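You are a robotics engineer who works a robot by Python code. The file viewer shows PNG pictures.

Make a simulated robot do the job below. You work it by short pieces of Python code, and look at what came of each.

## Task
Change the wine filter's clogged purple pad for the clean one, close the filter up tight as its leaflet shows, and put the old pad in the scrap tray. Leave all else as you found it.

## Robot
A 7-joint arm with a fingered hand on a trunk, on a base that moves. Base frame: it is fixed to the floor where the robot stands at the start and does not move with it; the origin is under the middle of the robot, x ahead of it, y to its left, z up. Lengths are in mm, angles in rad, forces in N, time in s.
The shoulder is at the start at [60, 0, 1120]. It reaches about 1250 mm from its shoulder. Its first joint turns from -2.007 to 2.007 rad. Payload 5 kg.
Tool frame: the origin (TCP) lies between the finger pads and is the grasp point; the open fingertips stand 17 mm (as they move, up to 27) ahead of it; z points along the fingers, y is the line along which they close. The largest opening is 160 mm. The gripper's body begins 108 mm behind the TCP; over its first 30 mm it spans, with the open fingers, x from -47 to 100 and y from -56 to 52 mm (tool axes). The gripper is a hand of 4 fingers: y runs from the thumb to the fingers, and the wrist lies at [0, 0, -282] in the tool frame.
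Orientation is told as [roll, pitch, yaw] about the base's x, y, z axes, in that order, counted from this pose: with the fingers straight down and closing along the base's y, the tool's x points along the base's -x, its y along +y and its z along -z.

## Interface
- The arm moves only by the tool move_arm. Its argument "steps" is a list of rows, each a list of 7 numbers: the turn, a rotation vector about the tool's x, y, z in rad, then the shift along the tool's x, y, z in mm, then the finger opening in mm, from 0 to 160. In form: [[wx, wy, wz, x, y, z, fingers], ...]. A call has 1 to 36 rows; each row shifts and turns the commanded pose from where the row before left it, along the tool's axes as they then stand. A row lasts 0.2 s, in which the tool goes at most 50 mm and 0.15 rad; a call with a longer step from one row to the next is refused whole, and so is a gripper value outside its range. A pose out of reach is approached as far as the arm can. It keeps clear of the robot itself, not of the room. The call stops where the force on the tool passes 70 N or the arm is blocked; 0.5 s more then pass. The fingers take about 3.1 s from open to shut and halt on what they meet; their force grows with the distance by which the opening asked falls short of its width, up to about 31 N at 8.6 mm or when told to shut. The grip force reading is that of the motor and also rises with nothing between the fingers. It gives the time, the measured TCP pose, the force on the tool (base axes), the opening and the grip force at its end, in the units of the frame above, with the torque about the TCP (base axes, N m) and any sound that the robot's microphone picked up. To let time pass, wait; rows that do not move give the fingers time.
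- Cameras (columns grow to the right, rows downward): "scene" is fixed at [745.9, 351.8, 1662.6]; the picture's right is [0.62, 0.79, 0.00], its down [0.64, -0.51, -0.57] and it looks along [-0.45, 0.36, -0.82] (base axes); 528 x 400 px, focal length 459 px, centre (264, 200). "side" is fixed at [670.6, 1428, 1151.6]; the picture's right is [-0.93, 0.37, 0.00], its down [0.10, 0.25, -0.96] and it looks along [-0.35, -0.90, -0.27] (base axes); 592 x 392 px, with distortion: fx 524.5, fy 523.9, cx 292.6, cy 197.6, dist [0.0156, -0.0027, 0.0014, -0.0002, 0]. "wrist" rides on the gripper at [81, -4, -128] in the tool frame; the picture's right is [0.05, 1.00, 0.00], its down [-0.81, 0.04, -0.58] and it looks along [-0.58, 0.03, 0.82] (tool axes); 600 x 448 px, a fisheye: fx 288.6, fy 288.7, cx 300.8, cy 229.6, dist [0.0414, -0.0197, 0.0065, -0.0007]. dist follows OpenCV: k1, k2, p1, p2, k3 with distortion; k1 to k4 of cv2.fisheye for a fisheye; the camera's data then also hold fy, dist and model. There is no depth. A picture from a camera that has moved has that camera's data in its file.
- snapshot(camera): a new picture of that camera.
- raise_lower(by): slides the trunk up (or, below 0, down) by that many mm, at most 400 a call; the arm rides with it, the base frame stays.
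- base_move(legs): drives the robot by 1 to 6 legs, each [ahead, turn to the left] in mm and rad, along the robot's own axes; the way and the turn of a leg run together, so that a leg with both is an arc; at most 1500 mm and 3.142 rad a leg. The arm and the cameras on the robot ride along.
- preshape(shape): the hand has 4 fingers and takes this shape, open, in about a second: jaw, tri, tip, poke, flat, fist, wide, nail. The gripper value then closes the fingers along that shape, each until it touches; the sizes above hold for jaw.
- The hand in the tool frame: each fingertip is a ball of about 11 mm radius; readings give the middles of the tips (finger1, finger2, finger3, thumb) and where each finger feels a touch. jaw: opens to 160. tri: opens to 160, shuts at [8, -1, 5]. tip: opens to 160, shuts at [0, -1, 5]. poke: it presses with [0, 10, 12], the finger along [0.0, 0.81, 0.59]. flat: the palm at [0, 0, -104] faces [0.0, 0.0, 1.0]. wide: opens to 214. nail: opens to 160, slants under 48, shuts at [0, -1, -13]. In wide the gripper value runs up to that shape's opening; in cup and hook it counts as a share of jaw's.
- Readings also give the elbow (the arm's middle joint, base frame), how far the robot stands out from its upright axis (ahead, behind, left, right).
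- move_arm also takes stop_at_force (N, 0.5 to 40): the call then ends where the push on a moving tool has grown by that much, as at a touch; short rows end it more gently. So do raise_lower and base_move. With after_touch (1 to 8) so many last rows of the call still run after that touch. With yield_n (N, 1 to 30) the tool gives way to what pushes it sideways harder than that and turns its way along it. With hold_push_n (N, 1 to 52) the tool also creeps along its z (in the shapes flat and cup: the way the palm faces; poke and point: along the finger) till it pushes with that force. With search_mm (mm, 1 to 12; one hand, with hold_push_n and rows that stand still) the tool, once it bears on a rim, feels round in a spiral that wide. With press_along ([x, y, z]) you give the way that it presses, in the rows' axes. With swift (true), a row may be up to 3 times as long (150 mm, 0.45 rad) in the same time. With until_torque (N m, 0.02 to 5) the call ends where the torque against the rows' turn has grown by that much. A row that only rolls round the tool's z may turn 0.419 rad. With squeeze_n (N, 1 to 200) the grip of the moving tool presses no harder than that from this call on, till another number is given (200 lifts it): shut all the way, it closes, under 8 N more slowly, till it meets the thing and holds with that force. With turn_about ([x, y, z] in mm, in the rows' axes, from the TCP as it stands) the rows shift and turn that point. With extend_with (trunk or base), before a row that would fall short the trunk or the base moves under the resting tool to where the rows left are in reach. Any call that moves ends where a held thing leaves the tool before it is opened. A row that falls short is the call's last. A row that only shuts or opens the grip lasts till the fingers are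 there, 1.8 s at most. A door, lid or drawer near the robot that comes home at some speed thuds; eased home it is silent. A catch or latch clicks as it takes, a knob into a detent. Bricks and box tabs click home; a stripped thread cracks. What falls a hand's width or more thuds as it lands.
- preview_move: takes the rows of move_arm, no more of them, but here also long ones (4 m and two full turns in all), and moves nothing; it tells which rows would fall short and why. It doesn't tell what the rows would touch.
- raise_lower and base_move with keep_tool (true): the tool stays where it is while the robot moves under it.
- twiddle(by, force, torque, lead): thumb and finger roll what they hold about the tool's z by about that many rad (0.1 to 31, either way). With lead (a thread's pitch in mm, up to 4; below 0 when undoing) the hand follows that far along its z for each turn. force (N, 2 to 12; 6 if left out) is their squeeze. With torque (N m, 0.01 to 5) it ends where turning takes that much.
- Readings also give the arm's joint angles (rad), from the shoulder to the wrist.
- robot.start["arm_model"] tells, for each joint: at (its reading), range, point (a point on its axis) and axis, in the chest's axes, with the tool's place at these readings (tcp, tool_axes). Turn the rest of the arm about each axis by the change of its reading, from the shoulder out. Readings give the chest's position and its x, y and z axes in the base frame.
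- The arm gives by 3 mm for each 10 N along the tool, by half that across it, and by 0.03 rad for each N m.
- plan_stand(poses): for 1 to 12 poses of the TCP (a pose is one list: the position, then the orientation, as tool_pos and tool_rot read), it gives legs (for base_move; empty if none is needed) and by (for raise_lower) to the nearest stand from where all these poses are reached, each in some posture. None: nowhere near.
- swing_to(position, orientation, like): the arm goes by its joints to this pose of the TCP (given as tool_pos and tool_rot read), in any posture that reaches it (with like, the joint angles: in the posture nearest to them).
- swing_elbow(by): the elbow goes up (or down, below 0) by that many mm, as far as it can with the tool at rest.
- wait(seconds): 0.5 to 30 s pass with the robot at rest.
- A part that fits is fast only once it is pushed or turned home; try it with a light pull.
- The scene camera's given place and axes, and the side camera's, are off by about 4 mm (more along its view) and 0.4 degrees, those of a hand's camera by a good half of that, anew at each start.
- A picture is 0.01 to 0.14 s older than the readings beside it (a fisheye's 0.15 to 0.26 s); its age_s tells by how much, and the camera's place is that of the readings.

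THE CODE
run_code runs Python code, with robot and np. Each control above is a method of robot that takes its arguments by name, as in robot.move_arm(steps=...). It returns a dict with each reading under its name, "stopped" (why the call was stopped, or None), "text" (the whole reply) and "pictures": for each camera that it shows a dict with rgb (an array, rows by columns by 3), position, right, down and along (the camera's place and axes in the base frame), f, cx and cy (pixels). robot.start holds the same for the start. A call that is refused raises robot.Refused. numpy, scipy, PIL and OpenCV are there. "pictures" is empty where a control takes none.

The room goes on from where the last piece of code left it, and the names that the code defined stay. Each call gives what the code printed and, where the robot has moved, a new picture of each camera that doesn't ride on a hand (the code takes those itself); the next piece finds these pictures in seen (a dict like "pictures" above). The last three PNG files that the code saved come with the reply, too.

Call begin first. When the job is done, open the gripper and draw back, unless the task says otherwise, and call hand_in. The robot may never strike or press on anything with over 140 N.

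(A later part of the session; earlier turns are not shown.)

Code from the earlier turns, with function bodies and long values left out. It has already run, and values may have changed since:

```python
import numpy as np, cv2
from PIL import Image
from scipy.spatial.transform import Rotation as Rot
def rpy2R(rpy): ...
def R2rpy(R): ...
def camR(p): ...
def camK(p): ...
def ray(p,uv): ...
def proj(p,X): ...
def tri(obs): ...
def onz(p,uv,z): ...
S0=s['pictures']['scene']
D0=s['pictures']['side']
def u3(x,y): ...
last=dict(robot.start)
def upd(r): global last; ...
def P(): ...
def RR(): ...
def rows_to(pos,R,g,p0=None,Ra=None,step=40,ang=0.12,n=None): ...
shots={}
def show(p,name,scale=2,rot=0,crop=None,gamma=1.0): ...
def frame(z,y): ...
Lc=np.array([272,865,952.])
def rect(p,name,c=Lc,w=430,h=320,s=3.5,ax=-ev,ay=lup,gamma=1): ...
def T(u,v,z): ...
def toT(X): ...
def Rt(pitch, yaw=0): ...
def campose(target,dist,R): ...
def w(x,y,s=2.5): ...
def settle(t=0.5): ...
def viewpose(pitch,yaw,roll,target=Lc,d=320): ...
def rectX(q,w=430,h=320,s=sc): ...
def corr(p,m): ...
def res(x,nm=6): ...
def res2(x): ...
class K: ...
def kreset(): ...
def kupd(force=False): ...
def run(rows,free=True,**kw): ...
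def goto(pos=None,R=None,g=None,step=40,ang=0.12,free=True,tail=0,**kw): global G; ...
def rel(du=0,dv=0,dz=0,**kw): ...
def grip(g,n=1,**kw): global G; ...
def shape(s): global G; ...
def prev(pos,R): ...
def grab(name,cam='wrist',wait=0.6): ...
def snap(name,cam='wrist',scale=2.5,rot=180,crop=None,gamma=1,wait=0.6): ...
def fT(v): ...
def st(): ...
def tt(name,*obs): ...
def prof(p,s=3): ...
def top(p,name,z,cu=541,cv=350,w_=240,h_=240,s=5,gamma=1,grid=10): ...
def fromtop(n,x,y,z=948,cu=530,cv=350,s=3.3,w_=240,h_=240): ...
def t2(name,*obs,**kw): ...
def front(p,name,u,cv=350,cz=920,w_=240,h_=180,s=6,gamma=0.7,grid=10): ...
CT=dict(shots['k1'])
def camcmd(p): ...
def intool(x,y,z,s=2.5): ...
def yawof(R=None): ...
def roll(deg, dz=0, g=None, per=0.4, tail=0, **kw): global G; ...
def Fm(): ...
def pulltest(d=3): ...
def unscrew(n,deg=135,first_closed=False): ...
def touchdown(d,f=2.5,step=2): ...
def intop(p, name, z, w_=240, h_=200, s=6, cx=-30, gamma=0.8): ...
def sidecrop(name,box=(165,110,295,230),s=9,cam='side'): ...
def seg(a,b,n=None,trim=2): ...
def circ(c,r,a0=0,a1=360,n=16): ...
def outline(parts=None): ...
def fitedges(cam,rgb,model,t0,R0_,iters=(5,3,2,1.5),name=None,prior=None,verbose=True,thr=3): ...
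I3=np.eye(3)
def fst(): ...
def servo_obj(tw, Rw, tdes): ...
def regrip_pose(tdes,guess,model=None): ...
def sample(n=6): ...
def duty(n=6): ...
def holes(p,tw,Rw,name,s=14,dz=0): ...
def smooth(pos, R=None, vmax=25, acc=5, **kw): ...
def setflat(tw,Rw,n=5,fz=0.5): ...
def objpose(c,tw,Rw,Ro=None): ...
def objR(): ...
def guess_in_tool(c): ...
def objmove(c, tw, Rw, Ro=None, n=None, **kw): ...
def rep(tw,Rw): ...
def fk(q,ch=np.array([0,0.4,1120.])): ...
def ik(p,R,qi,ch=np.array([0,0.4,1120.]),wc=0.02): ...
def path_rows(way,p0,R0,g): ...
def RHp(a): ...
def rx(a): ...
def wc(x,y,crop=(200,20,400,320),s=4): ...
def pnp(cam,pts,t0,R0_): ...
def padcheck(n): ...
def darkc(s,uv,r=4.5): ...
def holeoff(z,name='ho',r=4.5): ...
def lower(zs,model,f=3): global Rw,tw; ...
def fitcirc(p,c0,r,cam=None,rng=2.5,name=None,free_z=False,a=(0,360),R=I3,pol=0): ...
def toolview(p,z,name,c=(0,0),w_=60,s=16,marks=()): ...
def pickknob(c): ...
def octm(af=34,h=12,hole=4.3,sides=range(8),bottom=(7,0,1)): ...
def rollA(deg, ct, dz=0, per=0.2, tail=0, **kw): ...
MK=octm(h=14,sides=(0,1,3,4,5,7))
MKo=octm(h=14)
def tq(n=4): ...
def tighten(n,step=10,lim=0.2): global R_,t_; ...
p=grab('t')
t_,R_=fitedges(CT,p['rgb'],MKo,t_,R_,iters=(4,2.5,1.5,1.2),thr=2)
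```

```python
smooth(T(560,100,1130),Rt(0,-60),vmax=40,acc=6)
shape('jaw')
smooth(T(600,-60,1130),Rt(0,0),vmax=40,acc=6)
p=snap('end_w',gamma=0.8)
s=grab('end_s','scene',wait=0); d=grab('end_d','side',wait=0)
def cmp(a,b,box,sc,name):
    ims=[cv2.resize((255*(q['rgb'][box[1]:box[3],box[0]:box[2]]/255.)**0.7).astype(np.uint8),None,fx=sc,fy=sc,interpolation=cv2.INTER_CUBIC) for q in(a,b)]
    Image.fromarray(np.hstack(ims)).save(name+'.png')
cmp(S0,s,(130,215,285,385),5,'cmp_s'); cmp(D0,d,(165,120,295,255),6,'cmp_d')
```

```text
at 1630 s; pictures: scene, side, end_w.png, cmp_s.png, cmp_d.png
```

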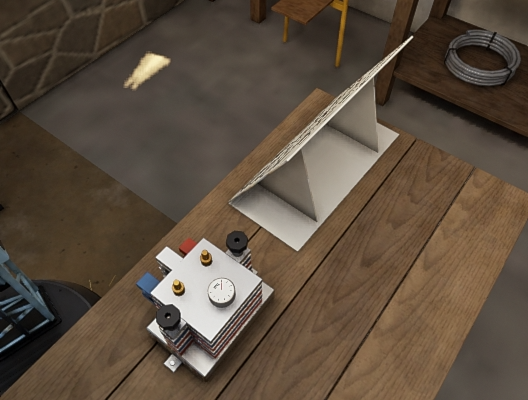

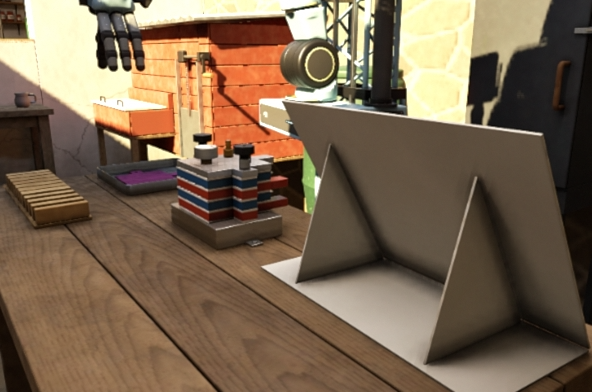

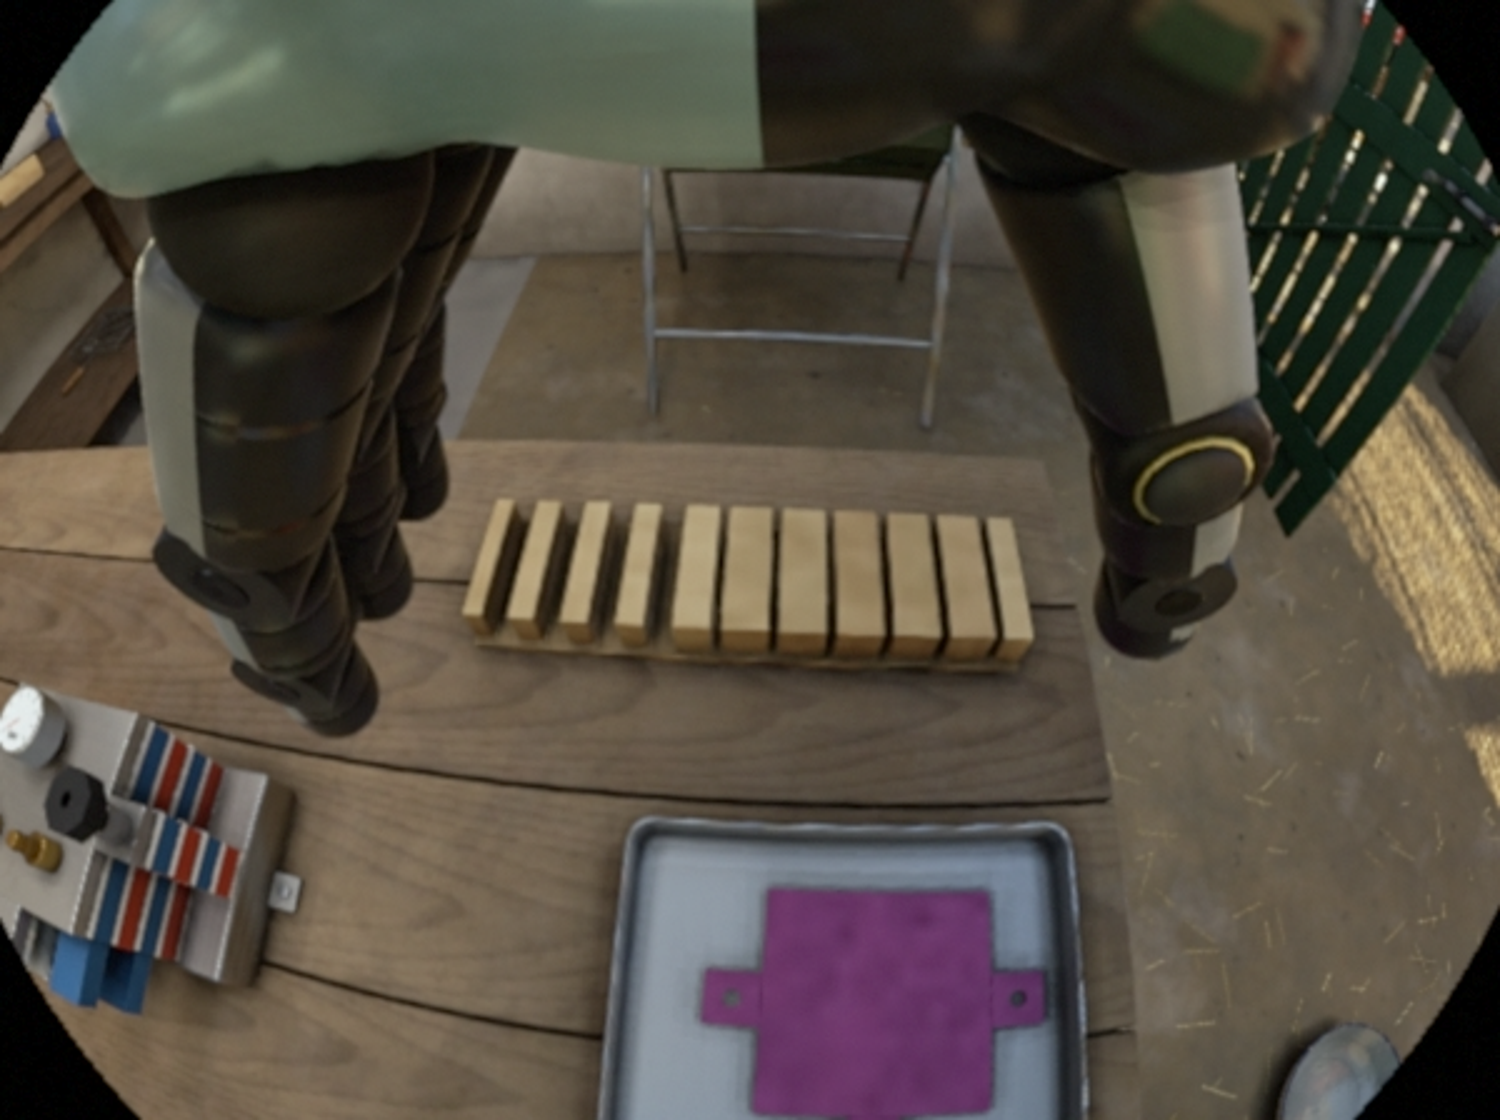

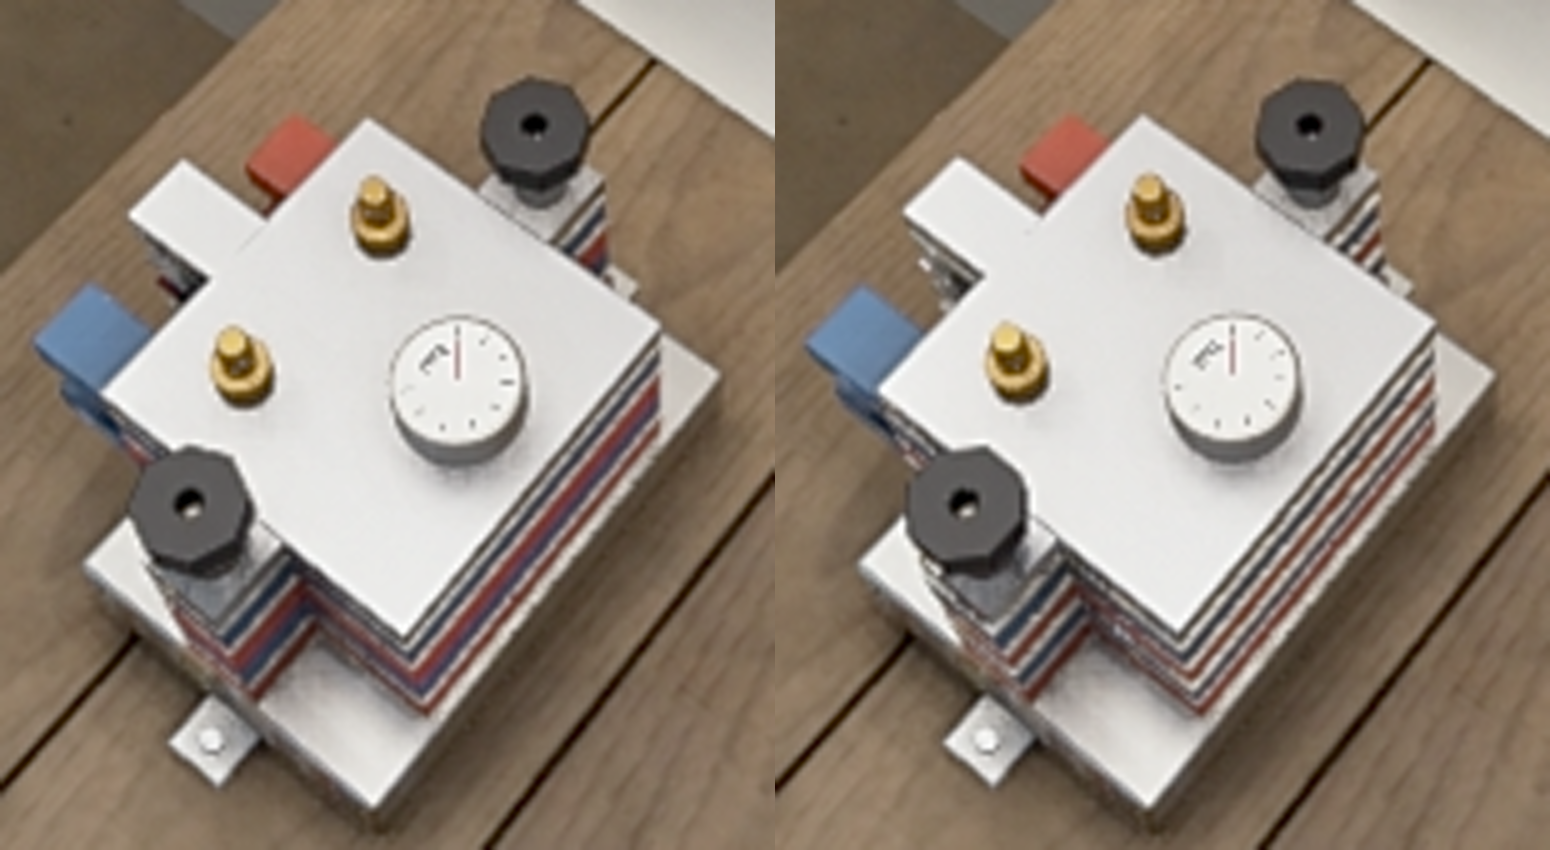

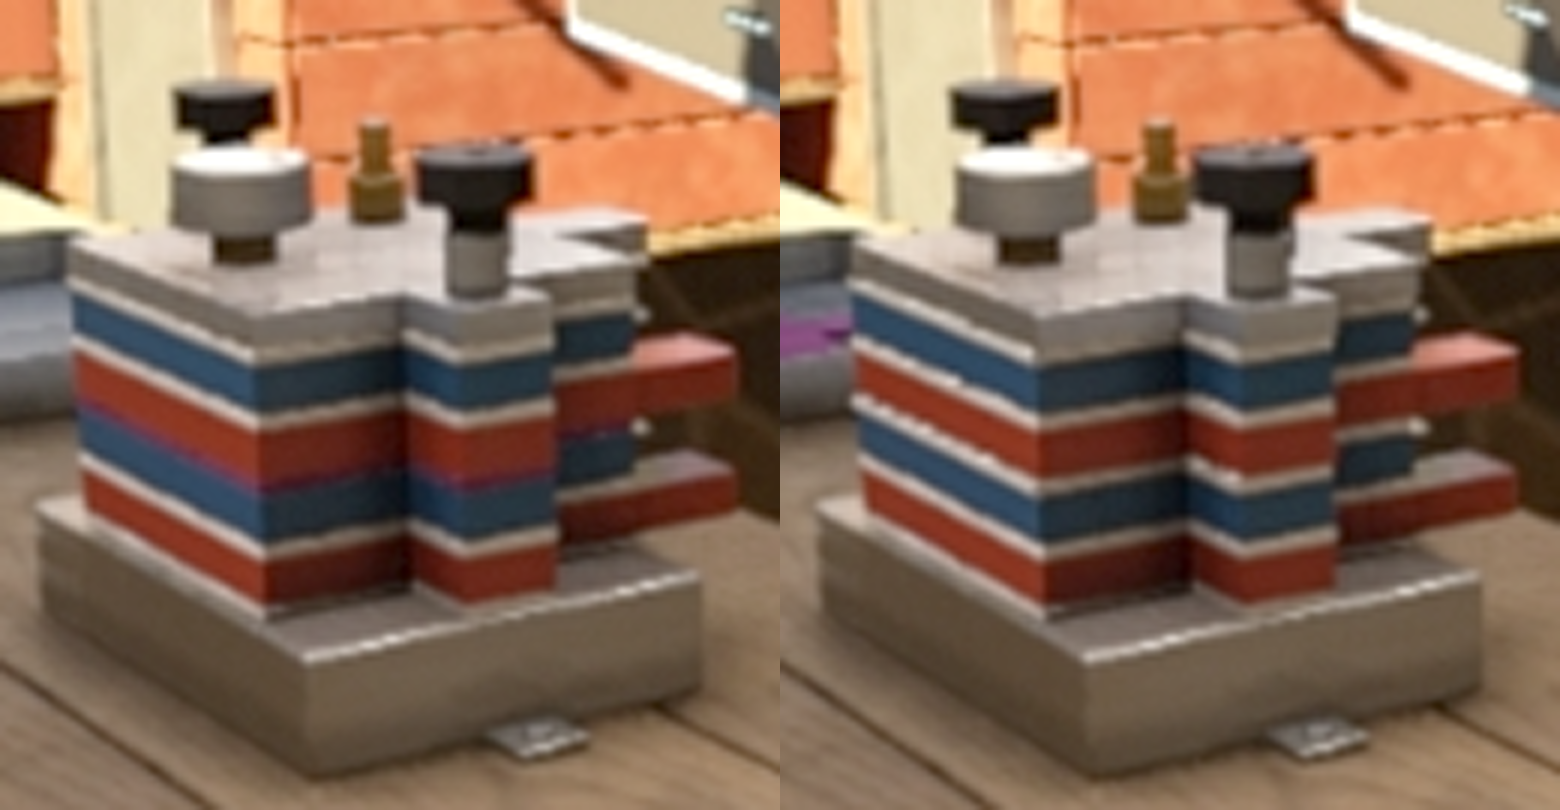

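```python
ims=[cv2.resize(q['rgb'][110:392],None,fx=2.2,fy=2.2,interpolation=cv2.INTER_CUBIC) for q in(D0,d)]
Image.fromarray(np.vstack(ims)).save('cmp_all.png')
best=[]
for n,q in shots.items():
    if q.get('model')=='fisheye':
        v=Lc-q['position']; dist=np.linalg.norm(v); best.append((round(float(np.degrees(np.arccos(v@q['along']/dist))),0),round(float(dist)),n))
best.sort(); print(best[:6])
rect(shots[best[0][2]],'leaf')
st()
```

```text
[(0.0, 319, 'c10'), (0.0, 320, 'c0'), (32.0, 260, 'l3'), (44.0, 590, 'g3'), (47.0, 600, 'k6'), (49.0, 594, 'k5')]
t 1630.0 cmd [ 599.9  -59.9 1129.9] read [ 599.6  -59.7 1129.8] rpy [0.0, -0.006, 0.244] F [ 0.05 -0.2  -0.17] Tq [ 0.   -0.04  0.02] w 159.8 gf 0.0 {}
at 1630 s; pictures: cmp_all.png, leaf.png
```

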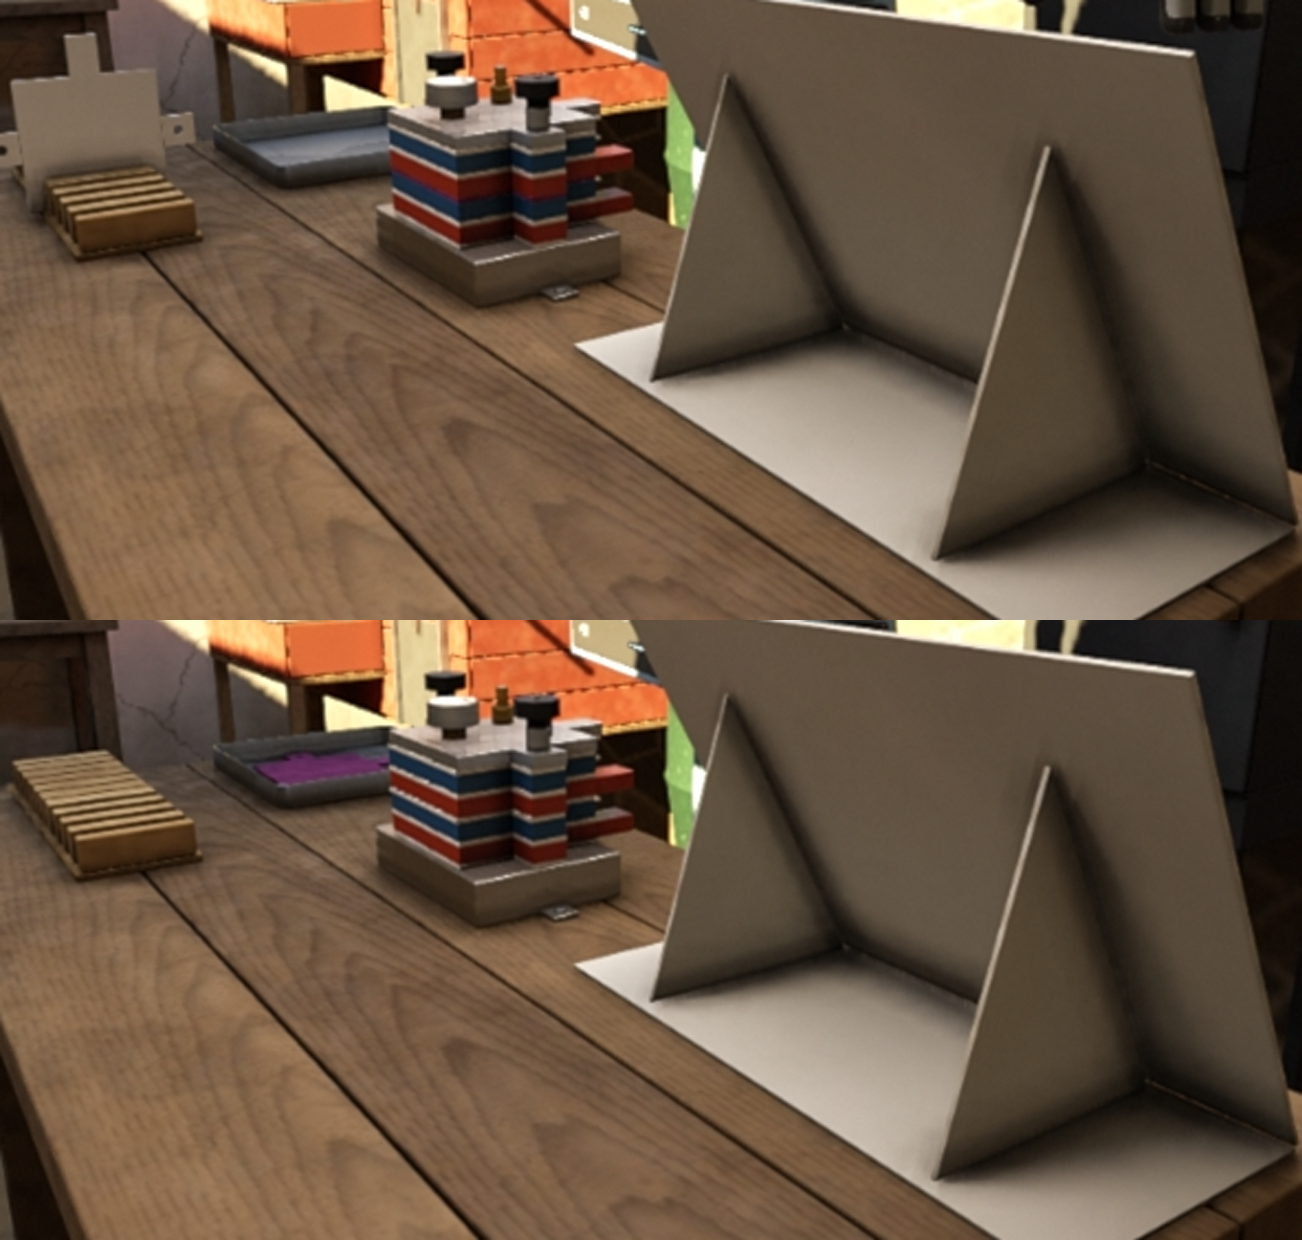

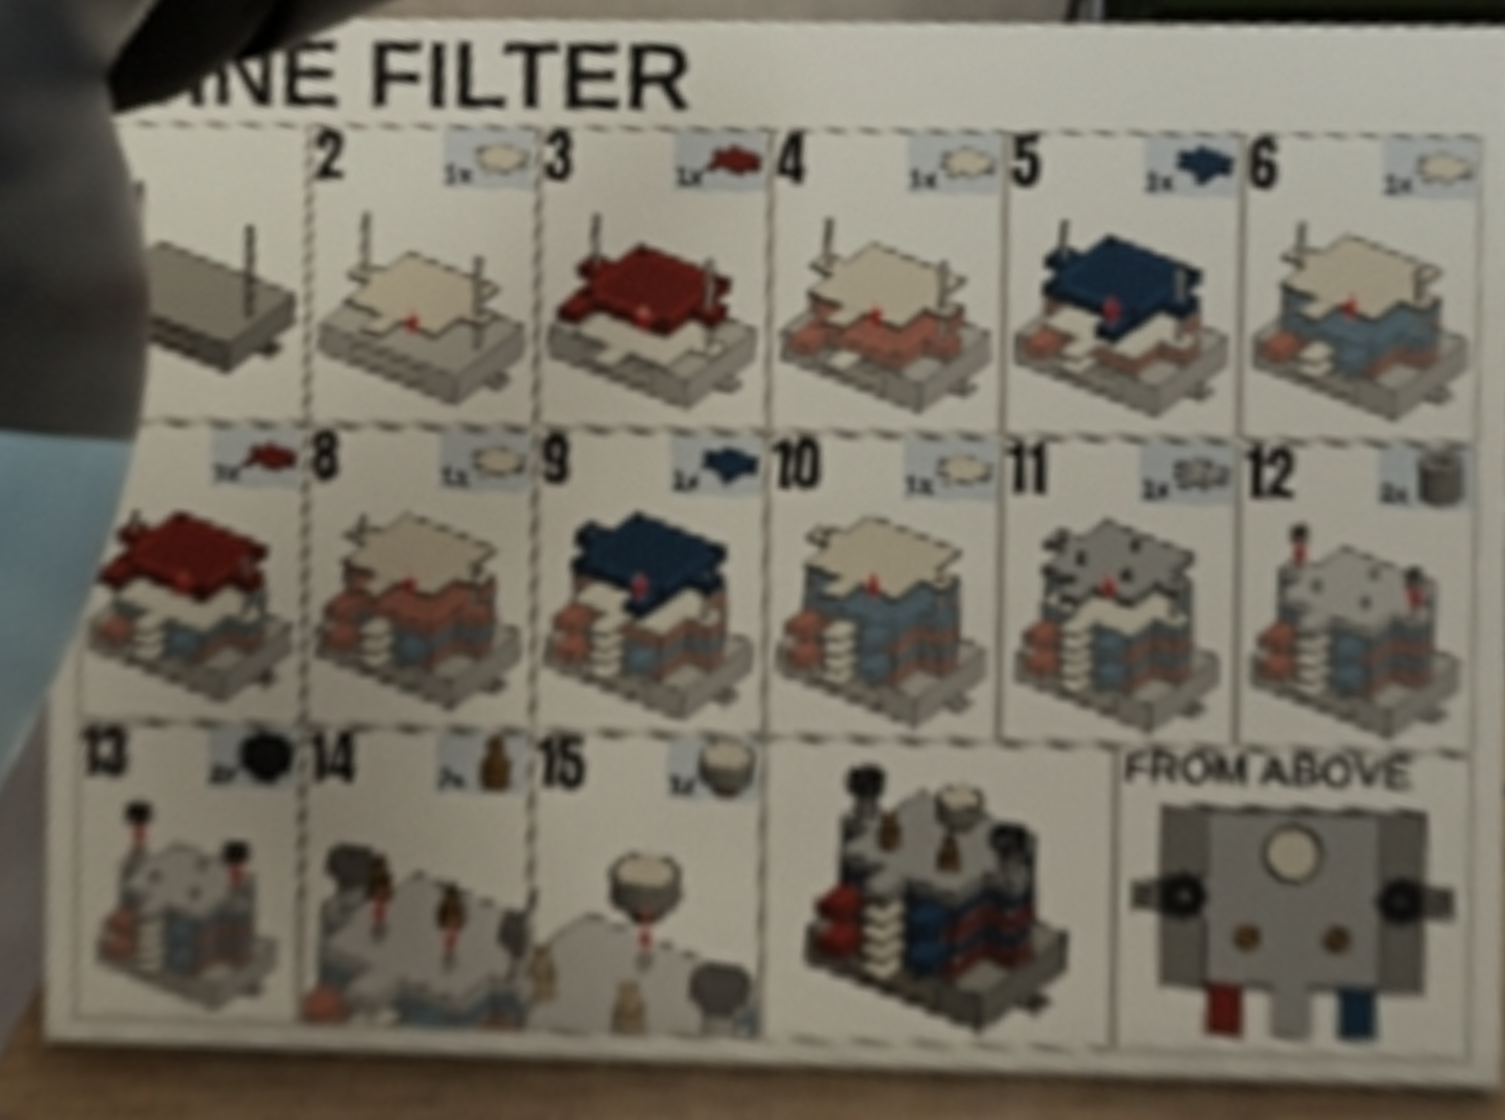

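Request:
hand_in()

```text
Handed in.
```

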